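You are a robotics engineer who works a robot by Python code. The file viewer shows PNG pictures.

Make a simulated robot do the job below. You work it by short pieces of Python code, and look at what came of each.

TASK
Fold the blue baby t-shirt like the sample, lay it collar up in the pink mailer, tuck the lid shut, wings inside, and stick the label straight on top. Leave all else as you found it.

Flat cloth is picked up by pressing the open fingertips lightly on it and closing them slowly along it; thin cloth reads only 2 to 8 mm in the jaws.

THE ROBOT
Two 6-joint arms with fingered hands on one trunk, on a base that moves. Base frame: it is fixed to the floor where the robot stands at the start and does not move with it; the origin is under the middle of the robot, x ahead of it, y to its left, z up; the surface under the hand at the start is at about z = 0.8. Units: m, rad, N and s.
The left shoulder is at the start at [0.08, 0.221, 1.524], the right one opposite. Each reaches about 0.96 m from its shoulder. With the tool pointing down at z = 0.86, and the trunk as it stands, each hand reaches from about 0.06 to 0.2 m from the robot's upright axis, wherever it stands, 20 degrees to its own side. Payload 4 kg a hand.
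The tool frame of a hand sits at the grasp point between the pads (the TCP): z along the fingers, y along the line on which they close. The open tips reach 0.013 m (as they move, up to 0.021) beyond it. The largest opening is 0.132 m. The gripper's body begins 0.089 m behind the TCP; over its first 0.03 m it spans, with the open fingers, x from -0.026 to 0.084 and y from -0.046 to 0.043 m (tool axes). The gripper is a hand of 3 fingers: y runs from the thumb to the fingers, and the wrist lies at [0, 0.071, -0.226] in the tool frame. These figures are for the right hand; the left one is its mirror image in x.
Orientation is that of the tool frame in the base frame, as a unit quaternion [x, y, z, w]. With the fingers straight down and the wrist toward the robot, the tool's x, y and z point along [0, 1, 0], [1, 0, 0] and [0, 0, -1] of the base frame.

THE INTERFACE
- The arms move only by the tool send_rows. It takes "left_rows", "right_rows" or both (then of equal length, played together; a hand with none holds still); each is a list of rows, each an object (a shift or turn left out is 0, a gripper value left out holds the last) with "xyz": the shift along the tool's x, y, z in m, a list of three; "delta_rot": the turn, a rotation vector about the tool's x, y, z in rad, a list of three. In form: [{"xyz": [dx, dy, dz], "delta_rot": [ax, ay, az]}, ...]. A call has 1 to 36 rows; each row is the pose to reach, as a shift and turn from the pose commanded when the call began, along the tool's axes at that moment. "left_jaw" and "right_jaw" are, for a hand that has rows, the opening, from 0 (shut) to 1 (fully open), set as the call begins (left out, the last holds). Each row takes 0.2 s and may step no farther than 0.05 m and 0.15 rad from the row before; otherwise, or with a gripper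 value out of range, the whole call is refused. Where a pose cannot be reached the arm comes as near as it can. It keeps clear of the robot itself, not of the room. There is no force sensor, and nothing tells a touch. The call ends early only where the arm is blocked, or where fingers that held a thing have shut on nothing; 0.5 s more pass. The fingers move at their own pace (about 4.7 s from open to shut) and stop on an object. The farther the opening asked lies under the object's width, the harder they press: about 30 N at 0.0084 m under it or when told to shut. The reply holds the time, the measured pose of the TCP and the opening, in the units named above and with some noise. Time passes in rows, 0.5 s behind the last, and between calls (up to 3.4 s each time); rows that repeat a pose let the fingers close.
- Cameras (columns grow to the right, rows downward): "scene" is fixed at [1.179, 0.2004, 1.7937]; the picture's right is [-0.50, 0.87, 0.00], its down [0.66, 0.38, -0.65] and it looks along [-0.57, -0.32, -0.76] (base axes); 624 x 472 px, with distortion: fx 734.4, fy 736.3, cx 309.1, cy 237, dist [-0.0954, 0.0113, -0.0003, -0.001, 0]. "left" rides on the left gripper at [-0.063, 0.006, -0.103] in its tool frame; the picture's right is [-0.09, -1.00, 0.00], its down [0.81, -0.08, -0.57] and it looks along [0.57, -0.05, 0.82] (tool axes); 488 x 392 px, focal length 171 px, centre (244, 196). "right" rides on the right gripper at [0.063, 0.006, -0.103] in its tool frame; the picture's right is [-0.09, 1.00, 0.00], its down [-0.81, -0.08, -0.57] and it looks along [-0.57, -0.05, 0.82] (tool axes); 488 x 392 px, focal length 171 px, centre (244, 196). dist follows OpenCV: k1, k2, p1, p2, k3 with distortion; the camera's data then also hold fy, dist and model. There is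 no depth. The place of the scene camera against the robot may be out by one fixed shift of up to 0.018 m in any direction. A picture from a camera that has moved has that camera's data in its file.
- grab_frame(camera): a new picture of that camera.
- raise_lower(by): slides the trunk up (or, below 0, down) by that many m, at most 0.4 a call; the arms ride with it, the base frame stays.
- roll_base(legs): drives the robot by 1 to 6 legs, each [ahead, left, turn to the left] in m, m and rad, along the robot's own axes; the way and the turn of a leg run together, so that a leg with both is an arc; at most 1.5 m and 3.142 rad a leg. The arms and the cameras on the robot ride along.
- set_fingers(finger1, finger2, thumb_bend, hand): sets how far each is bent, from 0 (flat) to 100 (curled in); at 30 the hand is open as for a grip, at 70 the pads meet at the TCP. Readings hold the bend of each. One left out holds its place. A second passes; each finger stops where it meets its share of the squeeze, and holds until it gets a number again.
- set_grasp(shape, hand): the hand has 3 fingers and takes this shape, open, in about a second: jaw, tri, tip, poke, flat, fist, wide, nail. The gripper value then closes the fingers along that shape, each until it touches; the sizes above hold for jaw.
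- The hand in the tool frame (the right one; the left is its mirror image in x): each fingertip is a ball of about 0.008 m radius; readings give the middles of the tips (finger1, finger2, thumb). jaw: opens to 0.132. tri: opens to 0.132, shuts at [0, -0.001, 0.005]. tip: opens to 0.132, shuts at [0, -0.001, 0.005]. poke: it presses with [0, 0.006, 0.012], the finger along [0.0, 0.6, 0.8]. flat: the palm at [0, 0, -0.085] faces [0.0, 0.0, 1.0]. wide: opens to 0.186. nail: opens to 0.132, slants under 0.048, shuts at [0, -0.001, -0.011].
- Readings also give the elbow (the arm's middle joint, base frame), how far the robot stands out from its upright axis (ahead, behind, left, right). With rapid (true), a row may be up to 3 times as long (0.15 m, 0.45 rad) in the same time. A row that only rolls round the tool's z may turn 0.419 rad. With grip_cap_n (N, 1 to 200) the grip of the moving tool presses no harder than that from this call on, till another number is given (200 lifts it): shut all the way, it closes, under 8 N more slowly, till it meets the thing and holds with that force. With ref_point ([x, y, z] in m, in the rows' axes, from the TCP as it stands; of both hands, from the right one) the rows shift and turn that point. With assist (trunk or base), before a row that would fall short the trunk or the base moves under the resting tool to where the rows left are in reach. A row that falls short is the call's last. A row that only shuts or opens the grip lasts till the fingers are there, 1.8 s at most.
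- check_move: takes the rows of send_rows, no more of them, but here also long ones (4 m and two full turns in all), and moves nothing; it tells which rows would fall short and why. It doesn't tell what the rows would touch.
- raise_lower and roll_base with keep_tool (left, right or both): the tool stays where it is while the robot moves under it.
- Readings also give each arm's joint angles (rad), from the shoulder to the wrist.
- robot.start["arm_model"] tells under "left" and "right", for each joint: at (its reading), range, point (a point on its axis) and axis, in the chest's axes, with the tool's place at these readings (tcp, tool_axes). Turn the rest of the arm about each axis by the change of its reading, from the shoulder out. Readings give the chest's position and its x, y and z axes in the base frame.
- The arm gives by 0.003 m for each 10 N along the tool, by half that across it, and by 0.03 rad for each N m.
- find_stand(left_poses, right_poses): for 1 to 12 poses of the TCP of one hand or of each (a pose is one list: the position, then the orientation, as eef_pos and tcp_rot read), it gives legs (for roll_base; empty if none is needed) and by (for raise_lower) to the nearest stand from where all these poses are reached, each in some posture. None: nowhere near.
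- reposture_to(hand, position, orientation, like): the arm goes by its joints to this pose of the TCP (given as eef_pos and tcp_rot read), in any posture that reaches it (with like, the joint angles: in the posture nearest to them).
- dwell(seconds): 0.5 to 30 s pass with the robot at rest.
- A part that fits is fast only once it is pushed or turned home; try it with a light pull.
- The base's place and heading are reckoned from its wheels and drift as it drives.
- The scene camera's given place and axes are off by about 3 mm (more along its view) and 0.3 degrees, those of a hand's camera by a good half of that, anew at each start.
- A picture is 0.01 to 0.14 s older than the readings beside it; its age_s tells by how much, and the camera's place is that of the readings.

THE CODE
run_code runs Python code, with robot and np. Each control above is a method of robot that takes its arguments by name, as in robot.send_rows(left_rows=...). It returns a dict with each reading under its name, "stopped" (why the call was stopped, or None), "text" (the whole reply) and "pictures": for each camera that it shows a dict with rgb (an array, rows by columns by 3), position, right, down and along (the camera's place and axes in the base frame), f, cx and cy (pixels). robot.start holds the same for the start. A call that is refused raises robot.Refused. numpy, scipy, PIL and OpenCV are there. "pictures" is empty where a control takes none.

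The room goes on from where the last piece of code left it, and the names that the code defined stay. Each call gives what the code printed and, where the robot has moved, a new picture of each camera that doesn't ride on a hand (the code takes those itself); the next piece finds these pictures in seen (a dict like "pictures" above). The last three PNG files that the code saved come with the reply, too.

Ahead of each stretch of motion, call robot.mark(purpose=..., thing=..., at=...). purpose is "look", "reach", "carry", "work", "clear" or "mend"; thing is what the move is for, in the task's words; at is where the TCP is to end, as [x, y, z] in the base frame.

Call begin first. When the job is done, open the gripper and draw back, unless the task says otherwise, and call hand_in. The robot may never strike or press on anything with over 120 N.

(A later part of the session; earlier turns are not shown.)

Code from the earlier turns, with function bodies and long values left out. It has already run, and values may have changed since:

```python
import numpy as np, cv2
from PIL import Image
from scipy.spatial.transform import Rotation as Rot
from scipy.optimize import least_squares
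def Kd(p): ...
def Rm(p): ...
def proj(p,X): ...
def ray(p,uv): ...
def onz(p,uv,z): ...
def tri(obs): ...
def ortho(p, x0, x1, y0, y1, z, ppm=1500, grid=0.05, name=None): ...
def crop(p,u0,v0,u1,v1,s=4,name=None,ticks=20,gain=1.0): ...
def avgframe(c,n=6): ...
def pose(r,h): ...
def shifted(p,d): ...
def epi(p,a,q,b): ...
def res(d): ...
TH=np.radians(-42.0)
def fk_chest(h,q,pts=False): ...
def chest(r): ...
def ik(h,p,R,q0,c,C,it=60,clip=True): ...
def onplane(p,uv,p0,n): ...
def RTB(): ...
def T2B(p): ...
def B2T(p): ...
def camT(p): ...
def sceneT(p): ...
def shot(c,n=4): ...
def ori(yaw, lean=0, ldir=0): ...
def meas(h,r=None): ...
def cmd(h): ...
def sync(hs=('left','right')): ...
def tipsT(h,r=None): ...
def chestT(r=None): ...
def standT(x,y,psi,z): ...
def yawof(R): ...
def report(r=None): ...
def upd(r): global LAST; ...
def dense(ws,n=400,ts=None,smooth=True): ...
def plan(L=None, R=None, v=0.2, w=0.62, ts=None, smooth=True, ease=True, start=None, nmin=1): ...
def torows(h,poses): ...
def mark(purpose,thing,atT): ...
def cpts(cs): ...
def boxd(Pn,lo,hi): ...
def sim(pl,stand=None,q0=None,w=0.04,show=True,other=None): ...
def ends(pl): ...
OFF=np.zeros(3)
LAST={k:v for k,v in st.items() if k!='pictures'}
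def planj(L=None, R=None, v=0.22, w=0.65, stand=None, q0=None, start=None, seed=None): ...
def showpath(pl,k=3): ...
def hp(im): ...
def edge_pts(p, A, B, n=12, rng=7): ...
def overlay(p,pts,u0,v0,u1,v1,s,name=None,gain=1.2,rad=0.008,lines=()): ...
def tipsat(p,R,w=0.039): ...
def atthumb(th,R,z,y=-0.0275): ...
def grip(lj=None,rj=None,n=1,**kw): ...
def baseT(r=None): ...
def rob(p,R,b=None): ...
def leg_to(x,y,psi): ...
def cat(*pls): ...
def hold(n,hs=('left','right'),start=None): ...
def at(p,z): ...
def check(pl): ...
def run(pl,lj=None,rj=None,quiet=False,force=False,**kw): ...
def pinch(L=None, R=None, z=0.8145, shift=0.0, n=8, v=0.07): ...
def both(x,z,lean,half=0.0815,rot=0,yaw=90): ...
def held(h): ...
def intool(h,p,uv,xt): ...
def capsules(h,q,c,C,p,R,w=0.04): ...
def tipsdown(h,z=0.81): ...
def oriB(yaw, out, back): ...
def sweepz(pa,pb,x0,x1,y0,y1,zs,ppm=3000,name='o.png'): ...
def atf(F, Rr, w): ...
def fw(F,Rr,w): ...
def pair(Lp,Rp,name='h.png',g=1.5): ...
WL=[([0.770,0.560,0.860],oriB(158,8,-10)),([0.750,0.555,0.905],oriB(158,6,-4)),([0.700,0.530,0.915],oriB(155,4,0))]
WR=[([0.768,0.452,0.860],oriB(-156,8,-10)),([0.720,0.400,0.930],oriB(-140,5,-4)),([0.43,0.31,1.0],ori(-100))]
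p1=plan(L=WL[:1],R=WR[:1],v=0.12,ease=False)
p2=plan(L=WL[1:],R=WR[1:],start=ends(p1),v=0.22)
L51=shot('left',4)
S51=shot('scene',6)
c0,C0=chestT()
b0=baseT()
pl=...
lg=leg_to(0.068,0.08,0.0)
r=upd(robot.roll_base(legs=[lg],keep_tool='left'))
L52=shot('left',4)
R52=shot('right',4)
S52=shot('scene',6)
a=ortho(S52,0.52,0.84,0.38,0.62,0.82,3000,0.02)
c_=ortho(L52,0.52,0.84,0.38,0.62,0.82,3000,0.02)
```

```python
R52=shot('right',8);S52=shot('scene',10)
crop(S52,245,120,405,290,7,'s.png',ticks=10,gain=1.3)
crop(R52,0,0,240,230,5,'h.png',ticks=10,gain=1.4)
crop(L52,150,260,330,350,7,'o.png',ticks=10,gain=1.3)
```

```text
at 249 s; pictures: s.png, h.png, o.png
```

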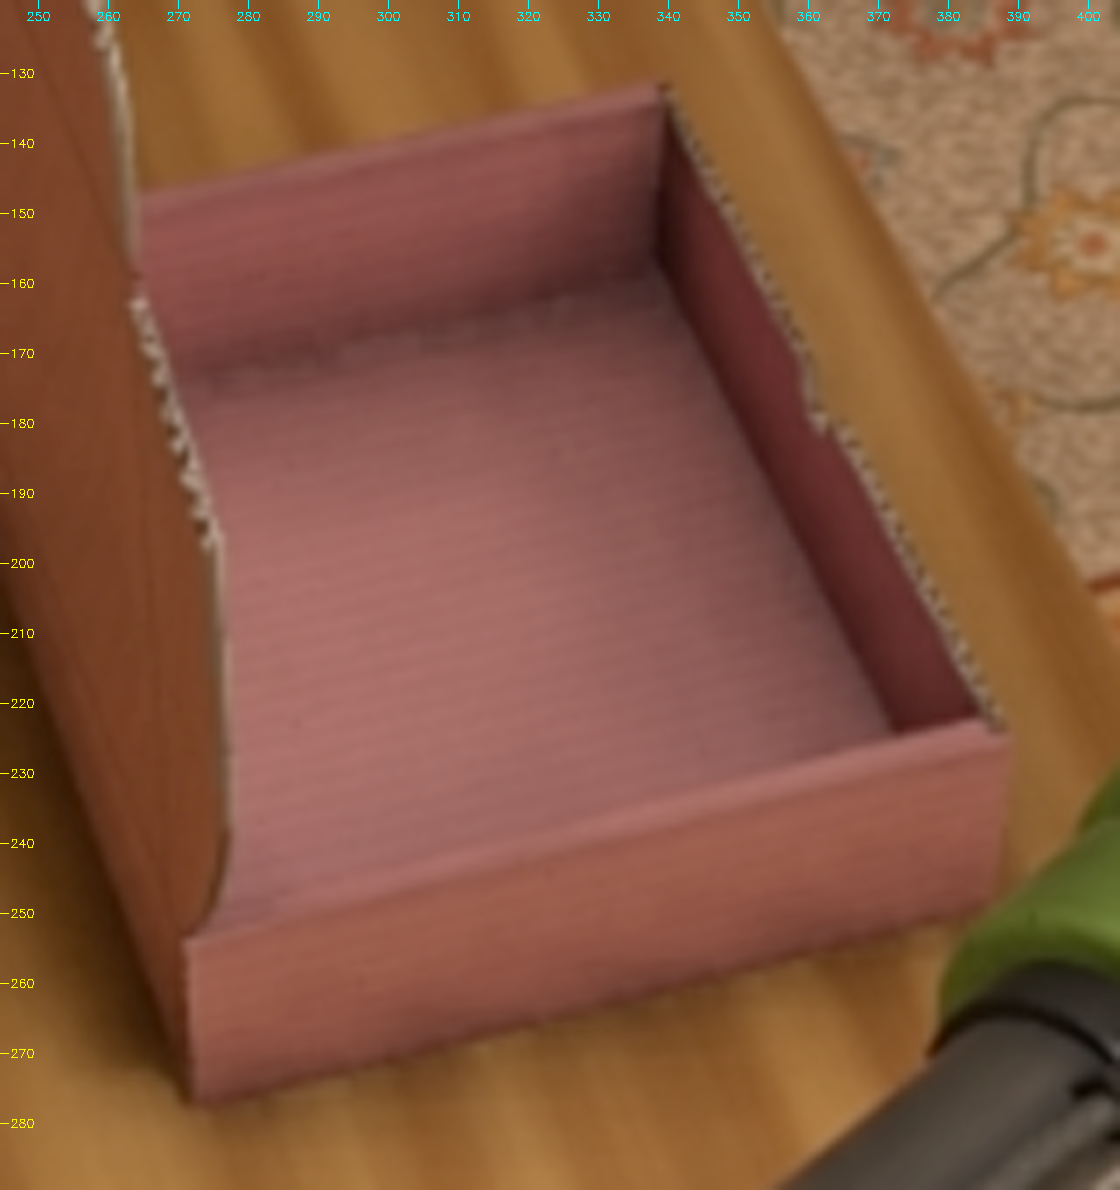

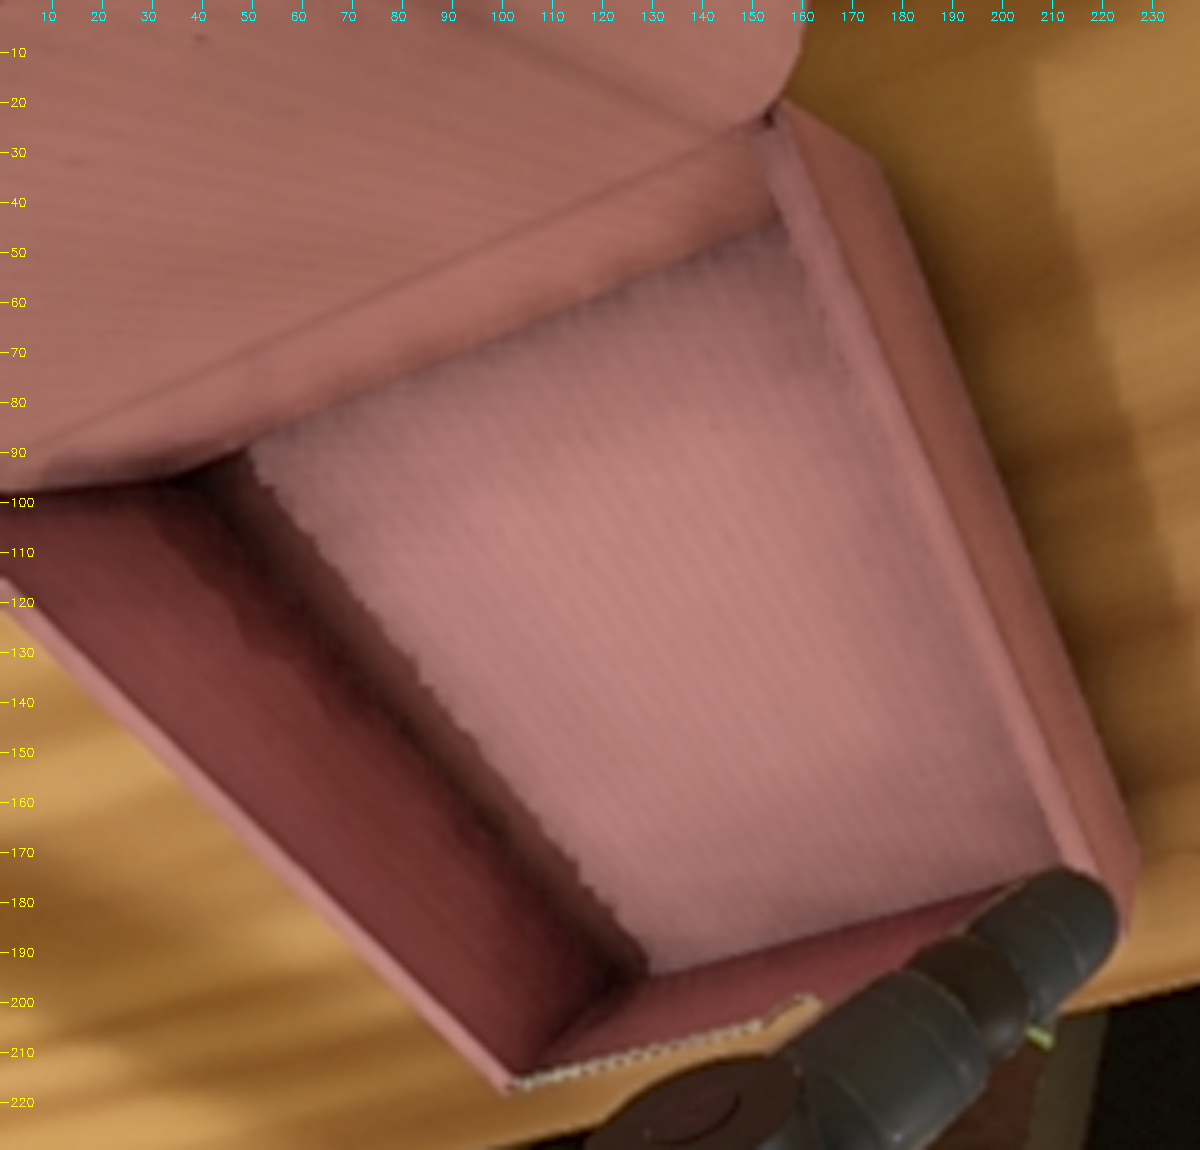

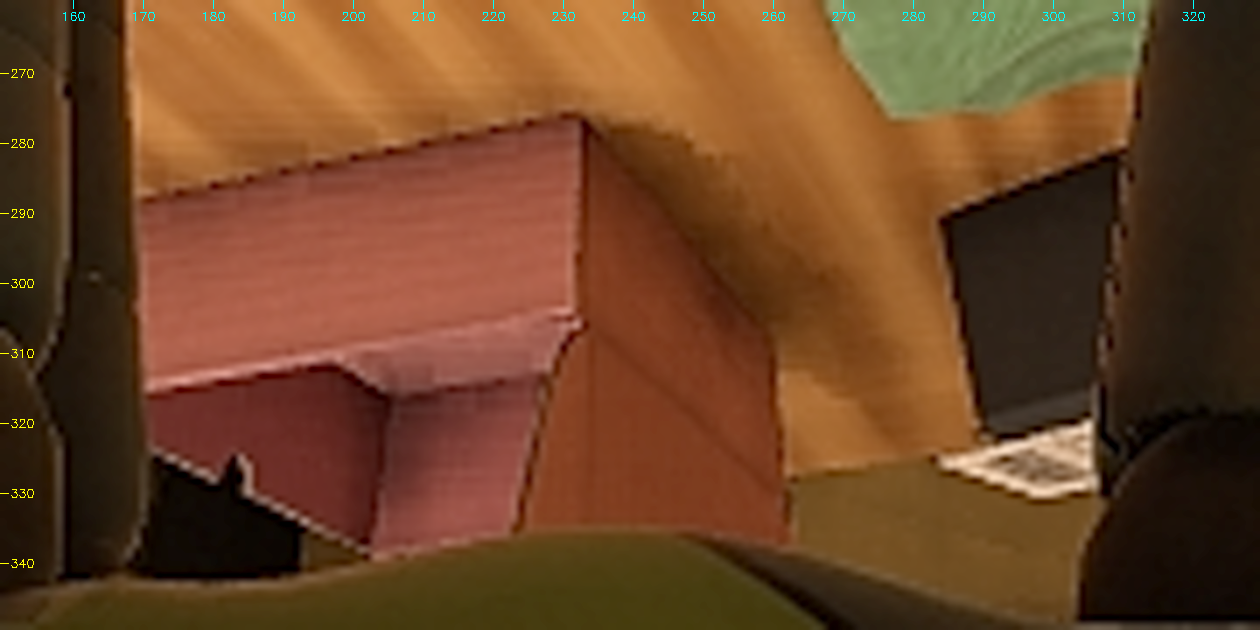

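```python
def boxpt(P_,ix,iy,iz):
    cx,cy,a,lx,ly,zt,zb=P_[:7];v_=np.array([(ix-0.5)*lx,(iy-0.5)*ly]);c_,s_=np.cos(a),np.sin(a)
    return np.array([cx+c_*v_[0]-s_*v_[1],cy+s_*v_[0]+c_*v_[1],zt if iz else zb])
OBSV=[(S52,0,(0,1,1),(389.0,224.5)),(S52,0,(1,1,1),(271.0,253.8)),(S52,0,(1,1,0),(272,277.7)),(S52,0,(0,0,1),(339.5,131.2)),
 (R52,1,(0,1,1),(100.3,218.7)),(R52,1,(1,0,1),(157,19.5)),(R52,1,(1,0,0),(175,32)),(R52,1,(0,0,0),(227.7,170)),
 (L52,1,(1,1,0),(232.6,275.7)),(L52,1,(1,1,1),(231.7,303.7)),(L52,1,(1,0,0),(260.2,308.3))]
bc=np.array([0.066,0.075,0])
def drift(X,d_): return Rot.from_euler('z',d_[2]).apply(X-bc)+bc+[d_[0],d_[1],0]
def resid(P_):
    o=[]
    for p_,hc,idx,uv in OBSV:
        X=boxpt(P_,*idx)
        if hc: X=drift(X,P_[7:10])
        o+=list(proj(p_,X[None])[0]-uv)
    o+=list((drift(np.array([0.65,0.52,0.82]),P_[7:10])[:2]-[0.653,0.516])/0.002)
    o+=[(P_[6]-0.8015)/0.001]
    return np.array(o)
sol=least_squares(resid,[0.4535,0.0755,0,0.205,0.247,0.863,0.802,0,0,0],x_scale=0.01)
print(sol.x.round(4),np.degrees(sol.x[[2,9]]));print(resid(sol.x).round(1));print(OFF)
```

```text
[ 0.4535  0.0747 -0.0026  0.2049  0.25    0.863   0.8014  0.0009 -0.0033
 -0.0031] [-0.15182061 -0.17928919]
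[-0.4  0.6  0.2  0.1  0.5 -0.6 -0.2 -0.8  0.1 -0.2 -1.2  0.1  1.   0.3
  0.5  0.6  0.4 -0.2  0.5 -0.9  0.4  0.4 -0.4 -0.6 -0.1]
[0.00683933 0.0046069  0.        ]
at 249 s; pictures: none, as the robot has not moved
```

```python
d_=sol.x[7:10].copy()
sh=Rot.from_euler('z',TH+OFF[2]).apply(bc-Rot.from_euler('z',d_[2]).apply(bc)+[d_[0],d_[1],0])
OFF=np.array([OFF[0]+sh[0],OFF[1]+sh[1],OFF[2]+d_[2]]);print(OFF,meas('left')[0],baseT())
BX=dict(cx=0.4535,cy=0.0747,x0=0.351,x1=0.556,y0=-0.0503,y1=0.1997,zt=0.863)
gP=np.array([0.6275,0.507]);RP=ori(179);wP=0.080
pl=plan(L=[([0.645,0.512,0.885],ori(172)),(at(gP,0.852),RP)],v=0.08,nmin=6)
sim(pl,w=wP)
run(pl,lj=wP/0.132)
L53=shot('left',4);S53=shot('scene',6)
overlay(L53,tipsdown('left',0.82),100,40,400,300,4,'h.png',gain=1.3)
a=ortho(S53,0.52,0.80,0.38,0.62,0.82,3000,0.02)
c_=ortho(L53,0.52,0.80,0.38,0.62,0.82,3000,0.02)
Image.fromarray((255*(np.hstack([a,c_])/255)**0.8).astype(np.uint8)).save('o.png')
print(tipsT('left').round(4))
```

```text
[ 0.00526548  0.00188556 -0.00312919] [0.70104394 0.52740533 0.9143    ] (np.float64(0.06470881676755343), np.float64(0.07875792097483483), np.float64(-0.21958764846987866))
rows 8 {'left-table': (0.039, (7, 'f1d'))}
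  left ikerr 0.0000 min [ 0.47  0.22  1.21  0.35 -1.3   2.2 ] max [ 0.51  0.49  1.45  0.61 -1.05  2.57] end [ 0.47  0.22  1.44  0.35 -1.05  2.57] maxstep 0.09
t 251.7 stopped None
left T [0.6273 0.5062 0.8523] yaw 179.1 z [-0. -0. -1.] err mm [-0.2 -0.8  0.3] rot 0.003 w 0.0801 bend [46.0, 46.0, 46.0] q [ 0.48  0.2   0.    1.46  0.36 -1.05  2.57]
right T [ 0.4275 -0.1046  1.0001] yaw -100.8 z [-0. -0. -1.] err mm [-0.  -0.4 -0.1] rot 0.000 w 0.0286 bend [61.0, 61.0, 61.0] q [ 0.11 -0.2   0.    2.36  0.77 -1.96  2.02]
[[0.5801 0.5189 0.8459]
 [0.5785 0.4953 0.8475]
 [0.6762 0.5058 0.8488]]
at 252 s; pictures: scene, h.png, o.png
```

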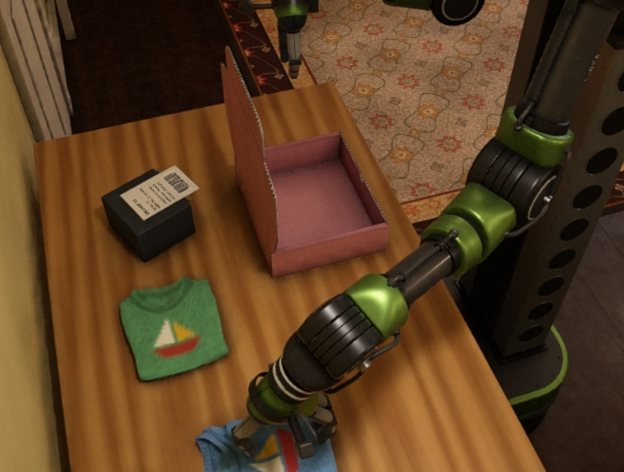

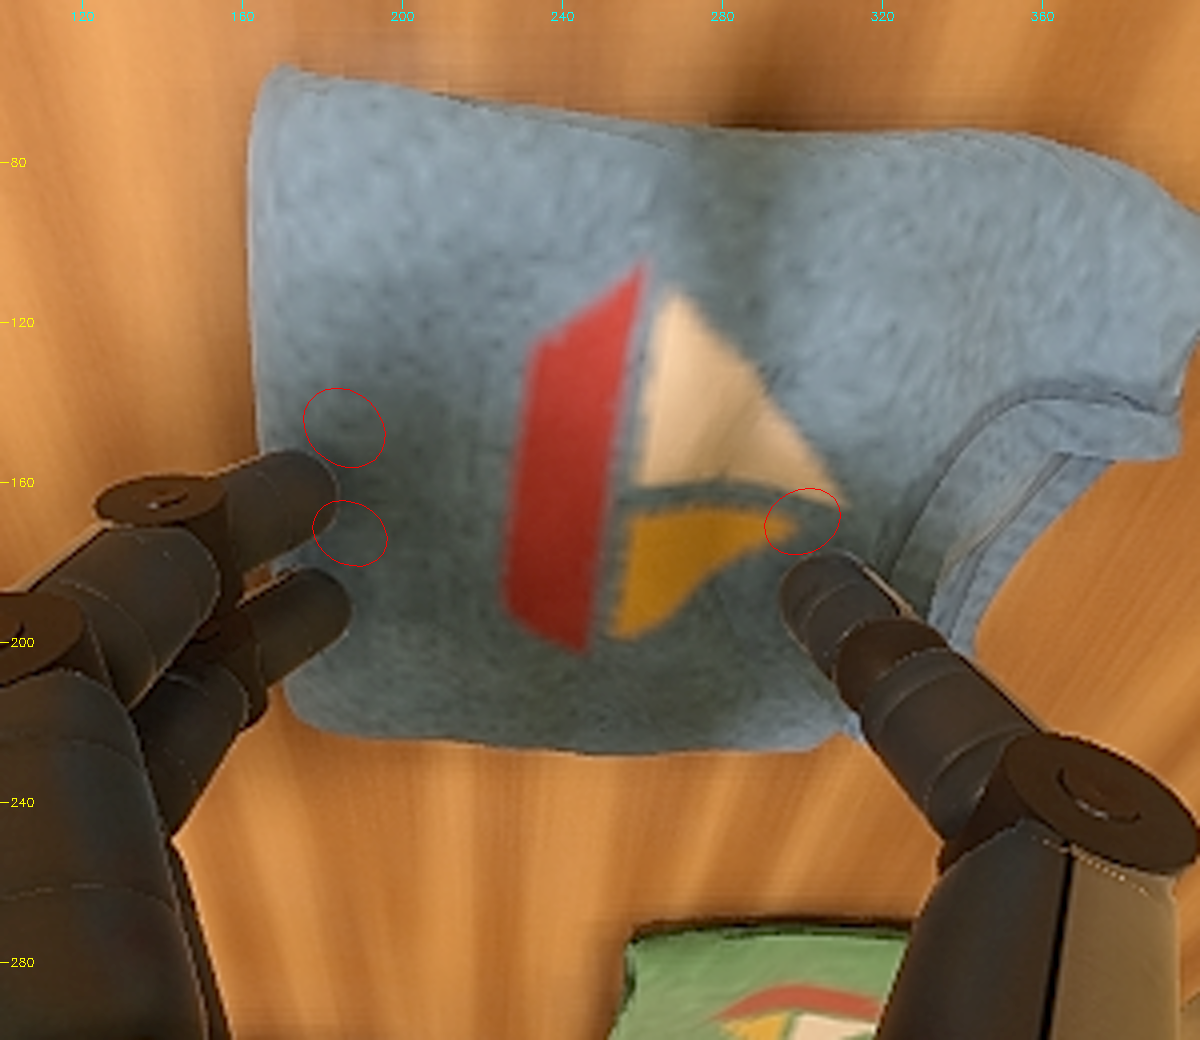

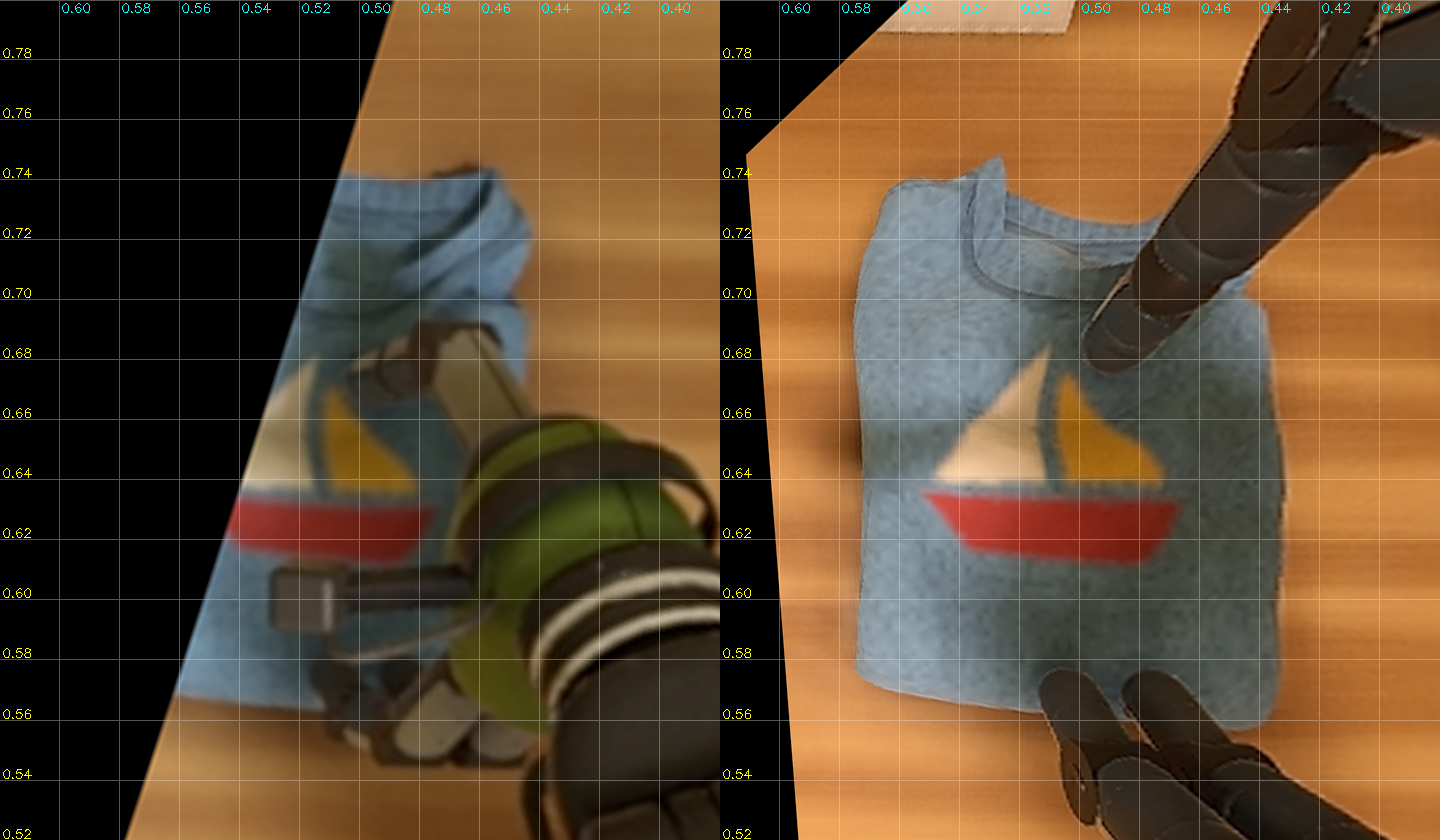

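```python
gP=np.array([0.6265,0.506])
run(plan(L=[(at(gP,0.8168),RP)],v=0.07),quiet=True)
print('press',(meas('left')[0]-cmd('left')[0]).round(4),tipsT('left').round(4))
p,Rr=cmd('left');run({'left':[(p,Rr)]*14},lj=0)
print(held('left'),LAST['left_fingertips'])
L54=shot('left',4);S54=shot('scene',6)
crop(L54,100,40,400,300,4,'h.png',gain=1.3);crop(S54,180,370,360,472,7,'s.png',gain=1.3)
```

```text
press [ 0.001  -0.0008  0.0055] [[0.5797 0.5177 0.817 ]
 [0.5788 0.4944 0.817 ]
 [0.6764 0.5048 0.8191]]
t 260.2 stopped None
left T [0.6286 0.5049 0.8214] yaw 179.1 z [ 0.01  0.   -1.  ] err mm [ 2.1 -1.1  4.6] rot 0.010 w 0.017 bend [75.0, 75.0, 55.0] q [ 0.48  0.21  0.    1.36  0.38 -0.96  2.53]
right T [ 0.4272 -0.1052  1.0001] yaw -100.8 z [ 0.  0. -1.] err mm [-0.3 -1.  -0.1] rot 0.002 w 0.0286 bend [61.0, 61.0, 61.0] q [ 0.11 -0.2   0.    2.36  0.77 -1.96  2.02]
0.0252 [[-0.0122, -0.0026, 0.0024], [0.0119, -0.0048, 0.0036], [-0.0004, -0.0289, 0.002]]
at 261 s; pictures: scene, h.png, s.png
```

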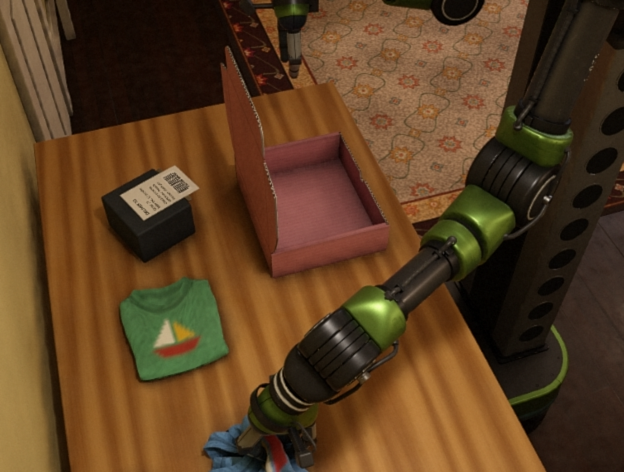

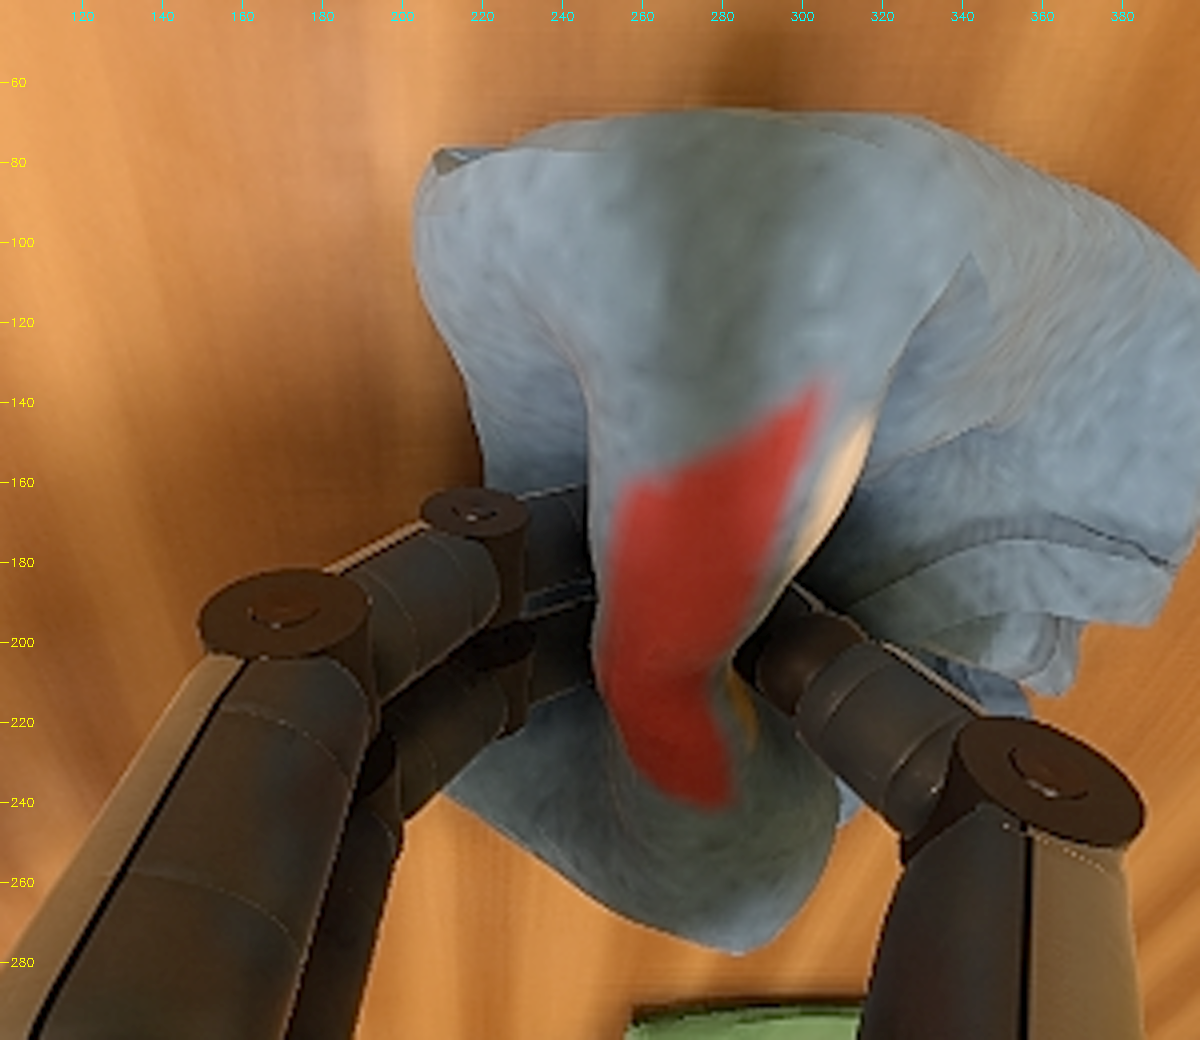

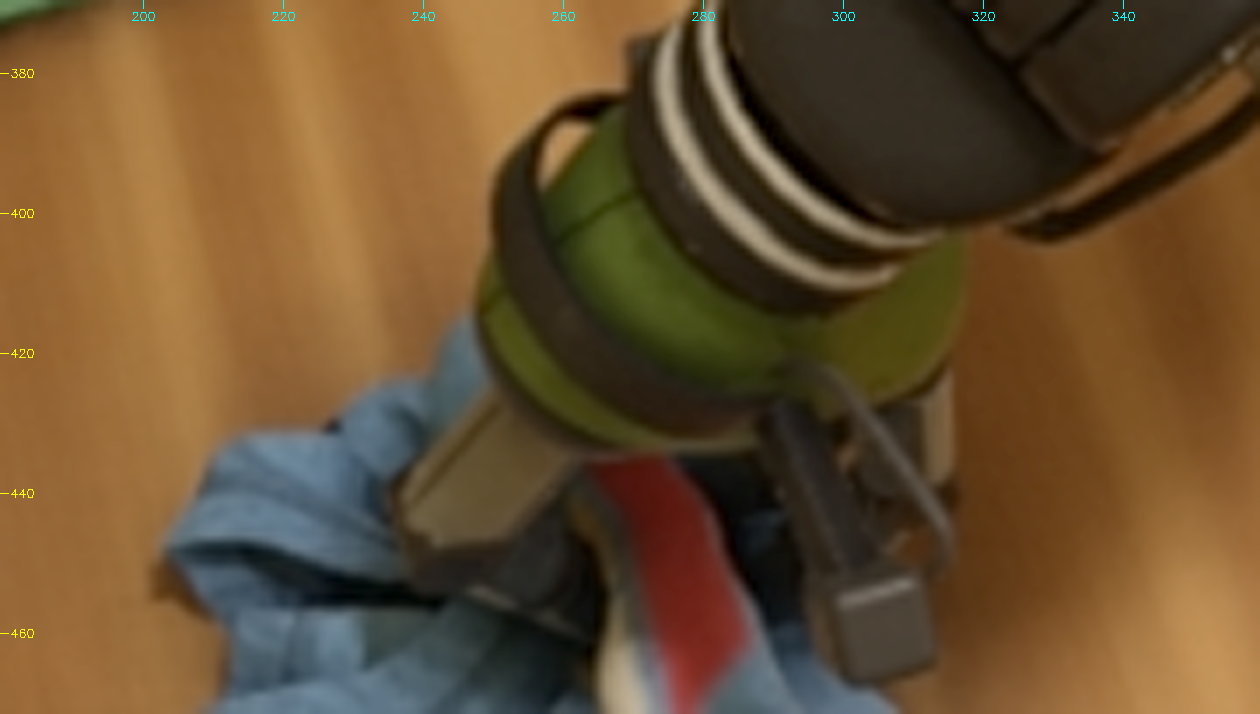

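```python
mark('carry','folded blue baby t-shirt',[0.456,0.083,0.822])
pl=plan(L=[([0.624,0.503,0.875],RP),([0.590,0.470,0.940],ori(165)),([0.50,0.385,0.965],ori(130))],v=0.13,w=0.5)
sim(pl,w=0.017)
run(pl)
print(held('left'),LAST['left_fingertips'])
L55=shot('left',4);S55=shot('scene',6)
crop(L55,100,40,400,300,4,'h.png',gain=1.3);crop(S55,250,240,450,420,6,'s.png',gain=1.3)
```

```text
rows 13 {'left-table': (0.016, (0, 'f1d'))}
  left ikerr 0.0000 min [ 0.43 -0.05  1.37  0.35 -1.77  2.08] max [ 0.47  0.22  2.09  0.68 -0.98  2.59] end [ 0.43 -0.05  2.09  0.68 -1.77  2.08] maxstep 0.09
t 264.3 stopped None
left T [0.5005 0.3832 0.9657] yaw 130.2 z [ 0.  0. -1.] err mm [ 0.5 -1.8  0.7] rot 0.004 w 0.0163 bend [74.0, 75.0, 55.0] q [ 0.43 -0.06  0.    2.11  0.68 -1.77  2.08]
right T [ 0.4277 -0.1049  1.    ] yaw -100.8 z [-0. -0. -1.] err mm [ 0.2 -0.6 -0.2] rot 0.000 w 0.0286 bend [61.0, 61.0, 61.0] q [ 0.11 -0.2   0.    2.36  0.77 -1.96  2.02]
0.0255 [[-0.0122, -0.0027, 0.0037], [0.0119, -0.0048, 0.0036], [0.0, -0.0292, 0.0022]]
at 265 s; pictures: scene, h.png, s.png
```

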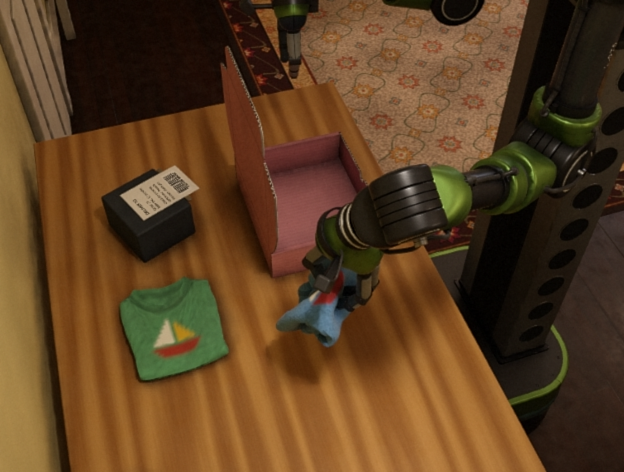

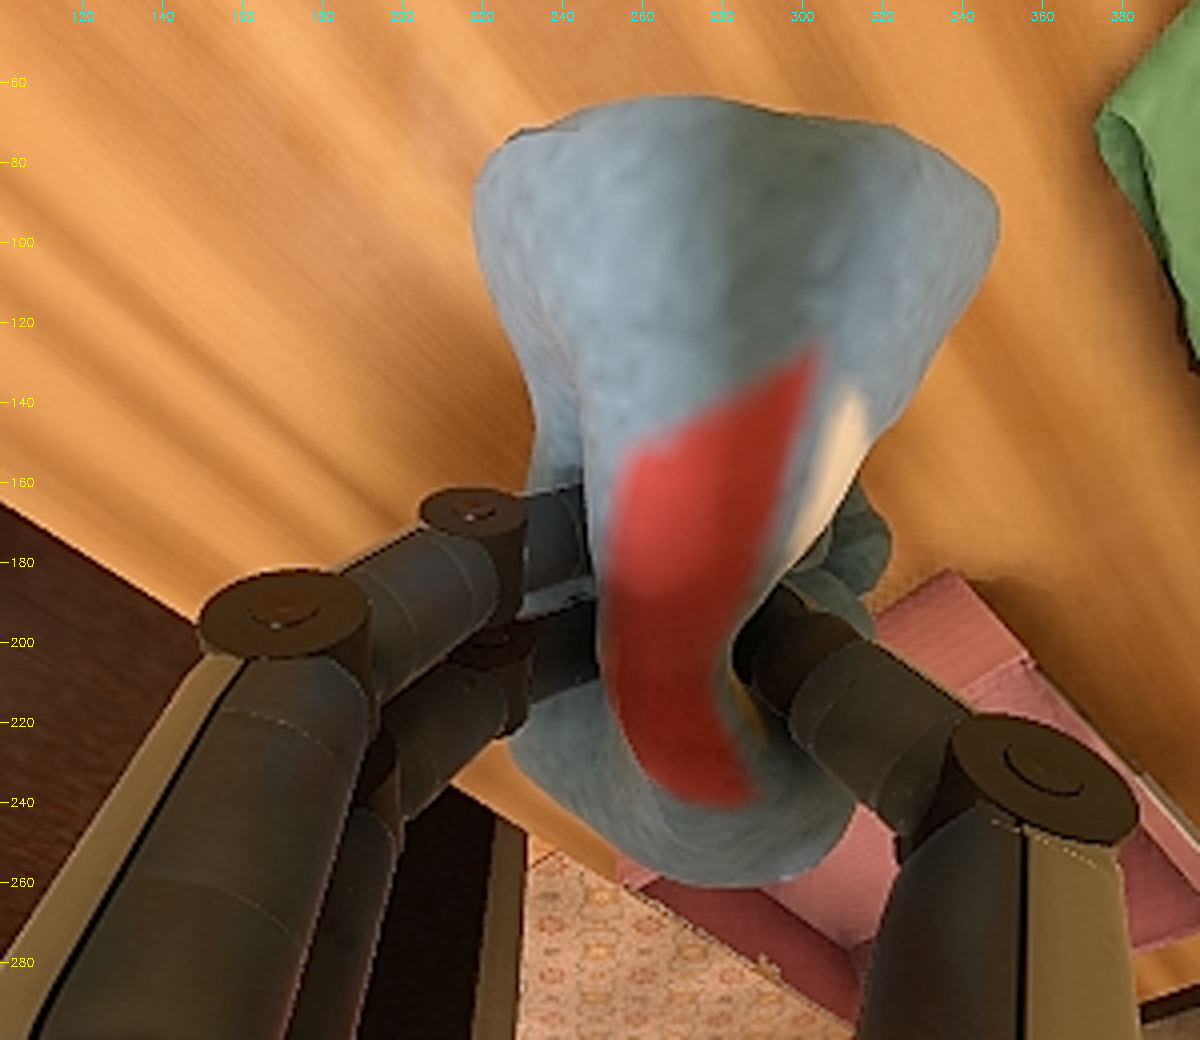

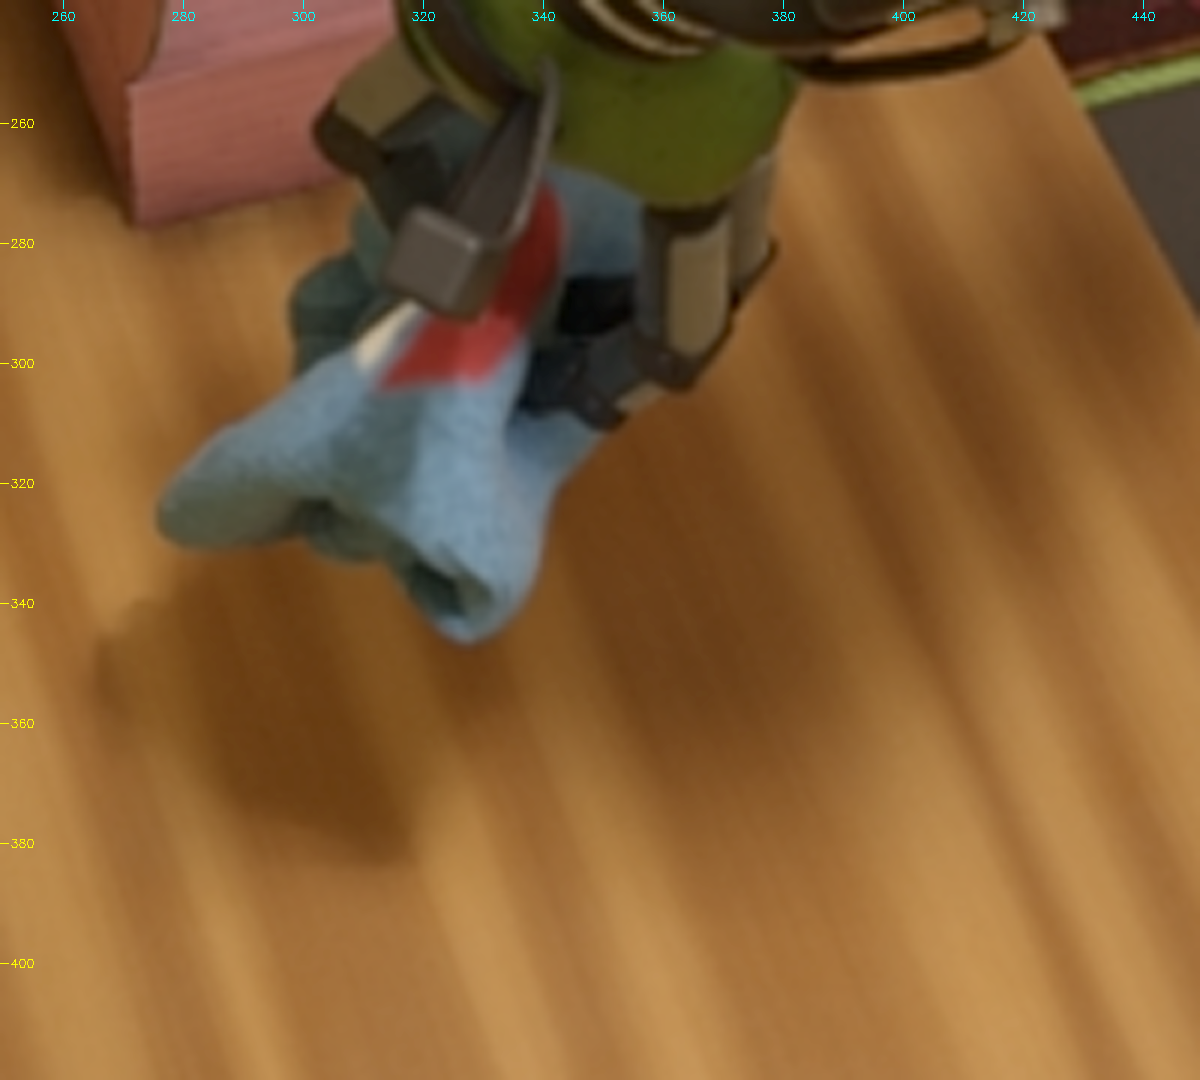

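```python
RB=ori(90,4,0)
pl=plan(L=[([0.452,0.285,0.965],ori(102,3,0)),([0.452,0.15,0.962],RB),([0.455,0.045,0.945],RB),([0.456,0.022,0.905],RB)],v=0.16,w=0.55)
sim(pl,w=0.03)
run(pl)
print(held('left'))
L56=shot('left',4);R56=shot('right',6);S56=shot('scene',6)
crop(L56,100,40,400,300,4,'h.png',gain=1.3);crop(R56,20,20,260,260,5,'o.png',gain=1.5);crop(S56,245,100,405,290,6,'s.png',gain=1.3)
```

```text
rows 15 {'left-lid': (0.019, (14, 'cam')), 'left-wings': (0.019, (14, 'cam')), 'left-box': (0.027, (14, 'f2d')), 'arms': (0.025, (14, 'neck', 'thp'))}
  left ikerr 0.0000 min [-0.61 -0.2   1.9   0.53 -1.87  1.86] max [ 0.42 -0.04  2.24  0.75 -1.39  2.21] end [-0.61 -0.04  1.9   0.53 -1.39  2.19] maxstep 0.11
t 268.1 stopped None
left T [0.4571 0.0199 0.9051] yaw 90.2 z [ 0.07  0.   -1.  ] err mm [ 1.1 -2.1  0.1] rot 0.006 w 0.0161 bend [74.0, 75.0, 55.0] q [-0.61 -0.05  0.    1.91  0.52 -1.39  2.2 ]
right T [ 0.4274 -0.1056  0.9999] yaw -100.8 z [-0.  0. -1.] err mm [-0.1 -1.3 -0.3] rot 0.003 w 0.0286 bend [61.0, 61.0, 61.0] q [ 0.11 -0.2   0.    2.36  0.77 -1.96  2.02]
0.0255
at 268 s; pictures: scene, h.png, o.png, s.png
```

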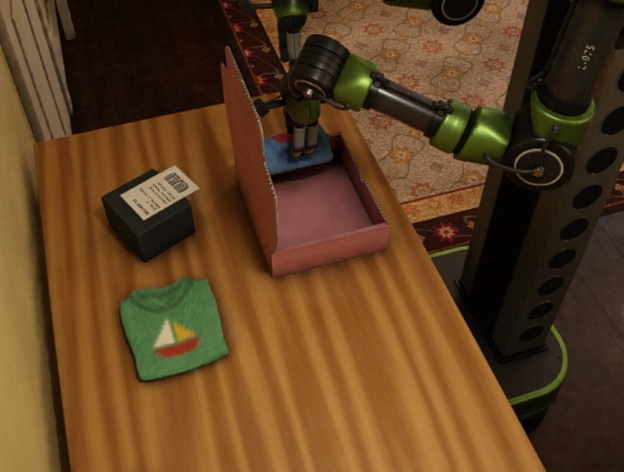

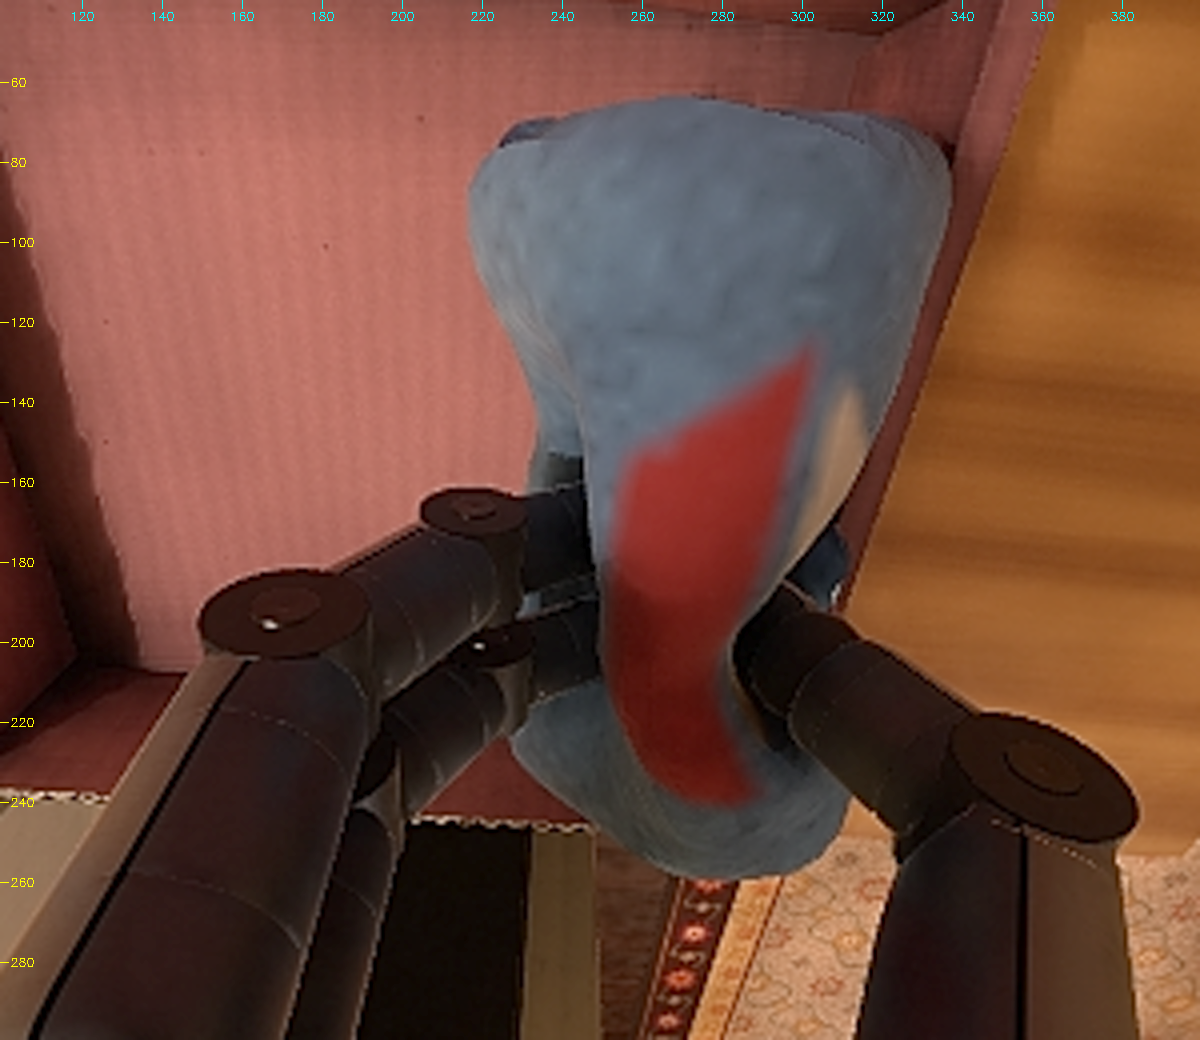

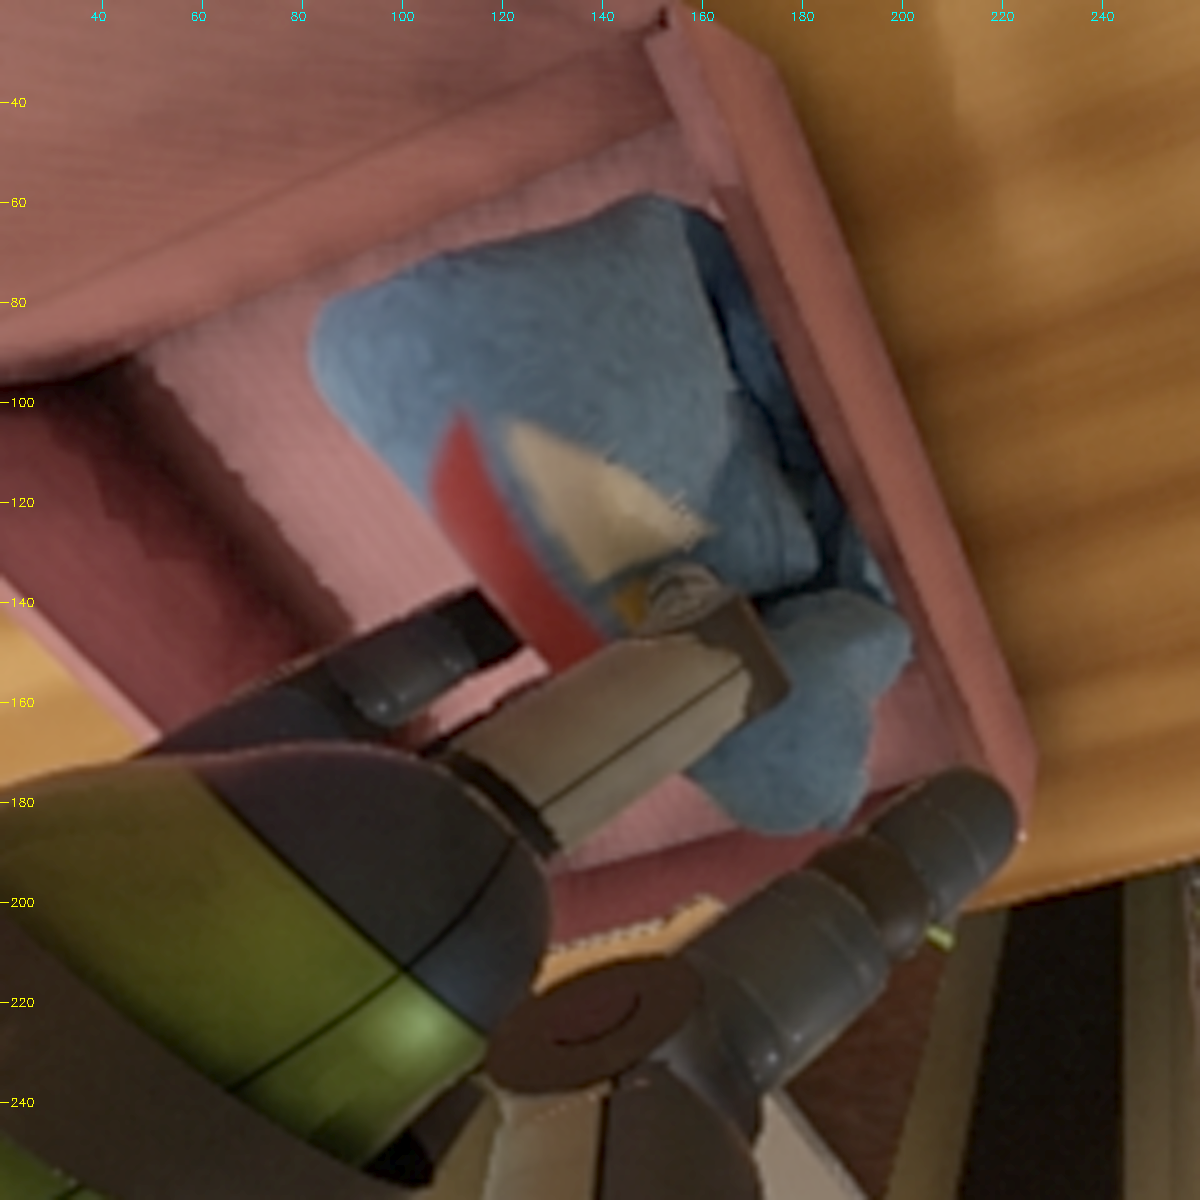

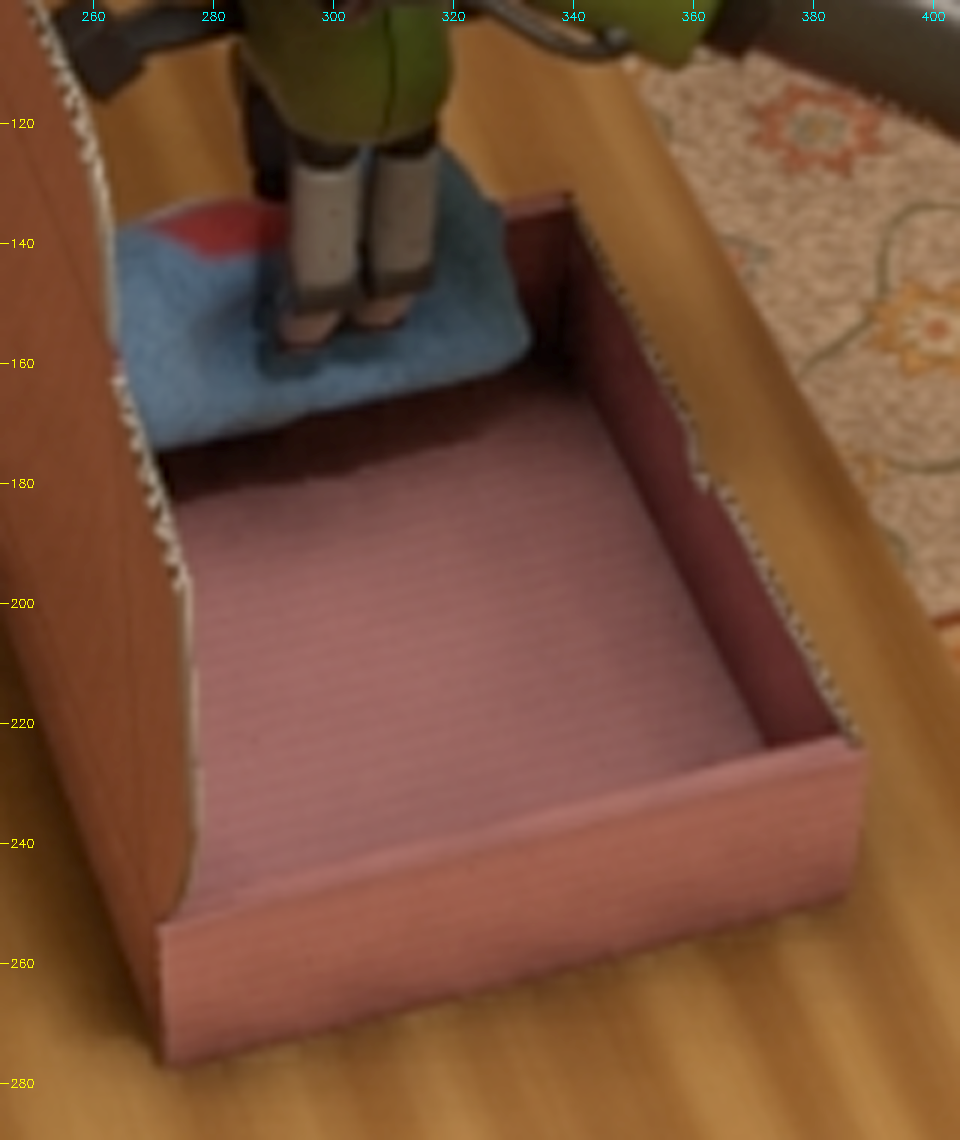

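```python
RB=ori(90,3,0)
pl=plan(L=[([0.456,0.023,0.880],RB),([0.456,0.042,0.860],RB),([0.456,0.066,0.846],RB),([0.456,0.078,0.838],RB),([0.456,0.075,0.8235],RB)],v=0.055)
sim(pl,w=0.03)
run(pl)
L57=shot('left',4);R57=shot('right',6);S57=shot('scene',6)
crop(L57,100,40,420,300,4,'h.png',gain=1.4);crop(R57,20,20,260,260,5,'o.png',gain=1.5);crop(S57,245,100,405,290,6,'s.png',gain=1.3)
```

```text
rows 12 {'left-lid': (0.017, (11, 'cam')), 'left-wings': (0.017, (11, 'cam')), 'left-box': (-0.01, (7, 'f2m')), 'left-table': (0.01, (11, 'f2d')), 'arms': (0.026, (0, 'neck', 'thp'))}
  left ikerr 0.0000 min [-0.6  -0.13  1.74  0.53 -1.38  1.95] max [-0.46 -0.05  1.89  0.62 -1.28  2.18] end [-0.47 -0.12  1.74  0.62 -1.28  1.95] maxstep 0.03
t 270.9 stopped None
left T [0.4573 0.0726 0.8265] yaw 90.1 z [ 0.06 -0.   -1.  ] err mm [ 1.3 -2.4  3. ] rot 0.006 w 0.0161 bend [74.0, 75.0, 55.0] q [-0.48 -0.13  0.    1.76  0.62 -1.28  1.96]
right T [ 0.4275 -0.1053  1.    ] yaw -100.8 z [ 0.  0. -1.] err mm [-0.1 -1.1 -0.2] rot 0.002 w 0.0286 bend [61.0, 61.0, 61.0] q [ 0.11 -0.2   0.    2.35  0.77 -1.96  2.02]
at 271 s; pictures: scene, h.png, o.png, s.png
```

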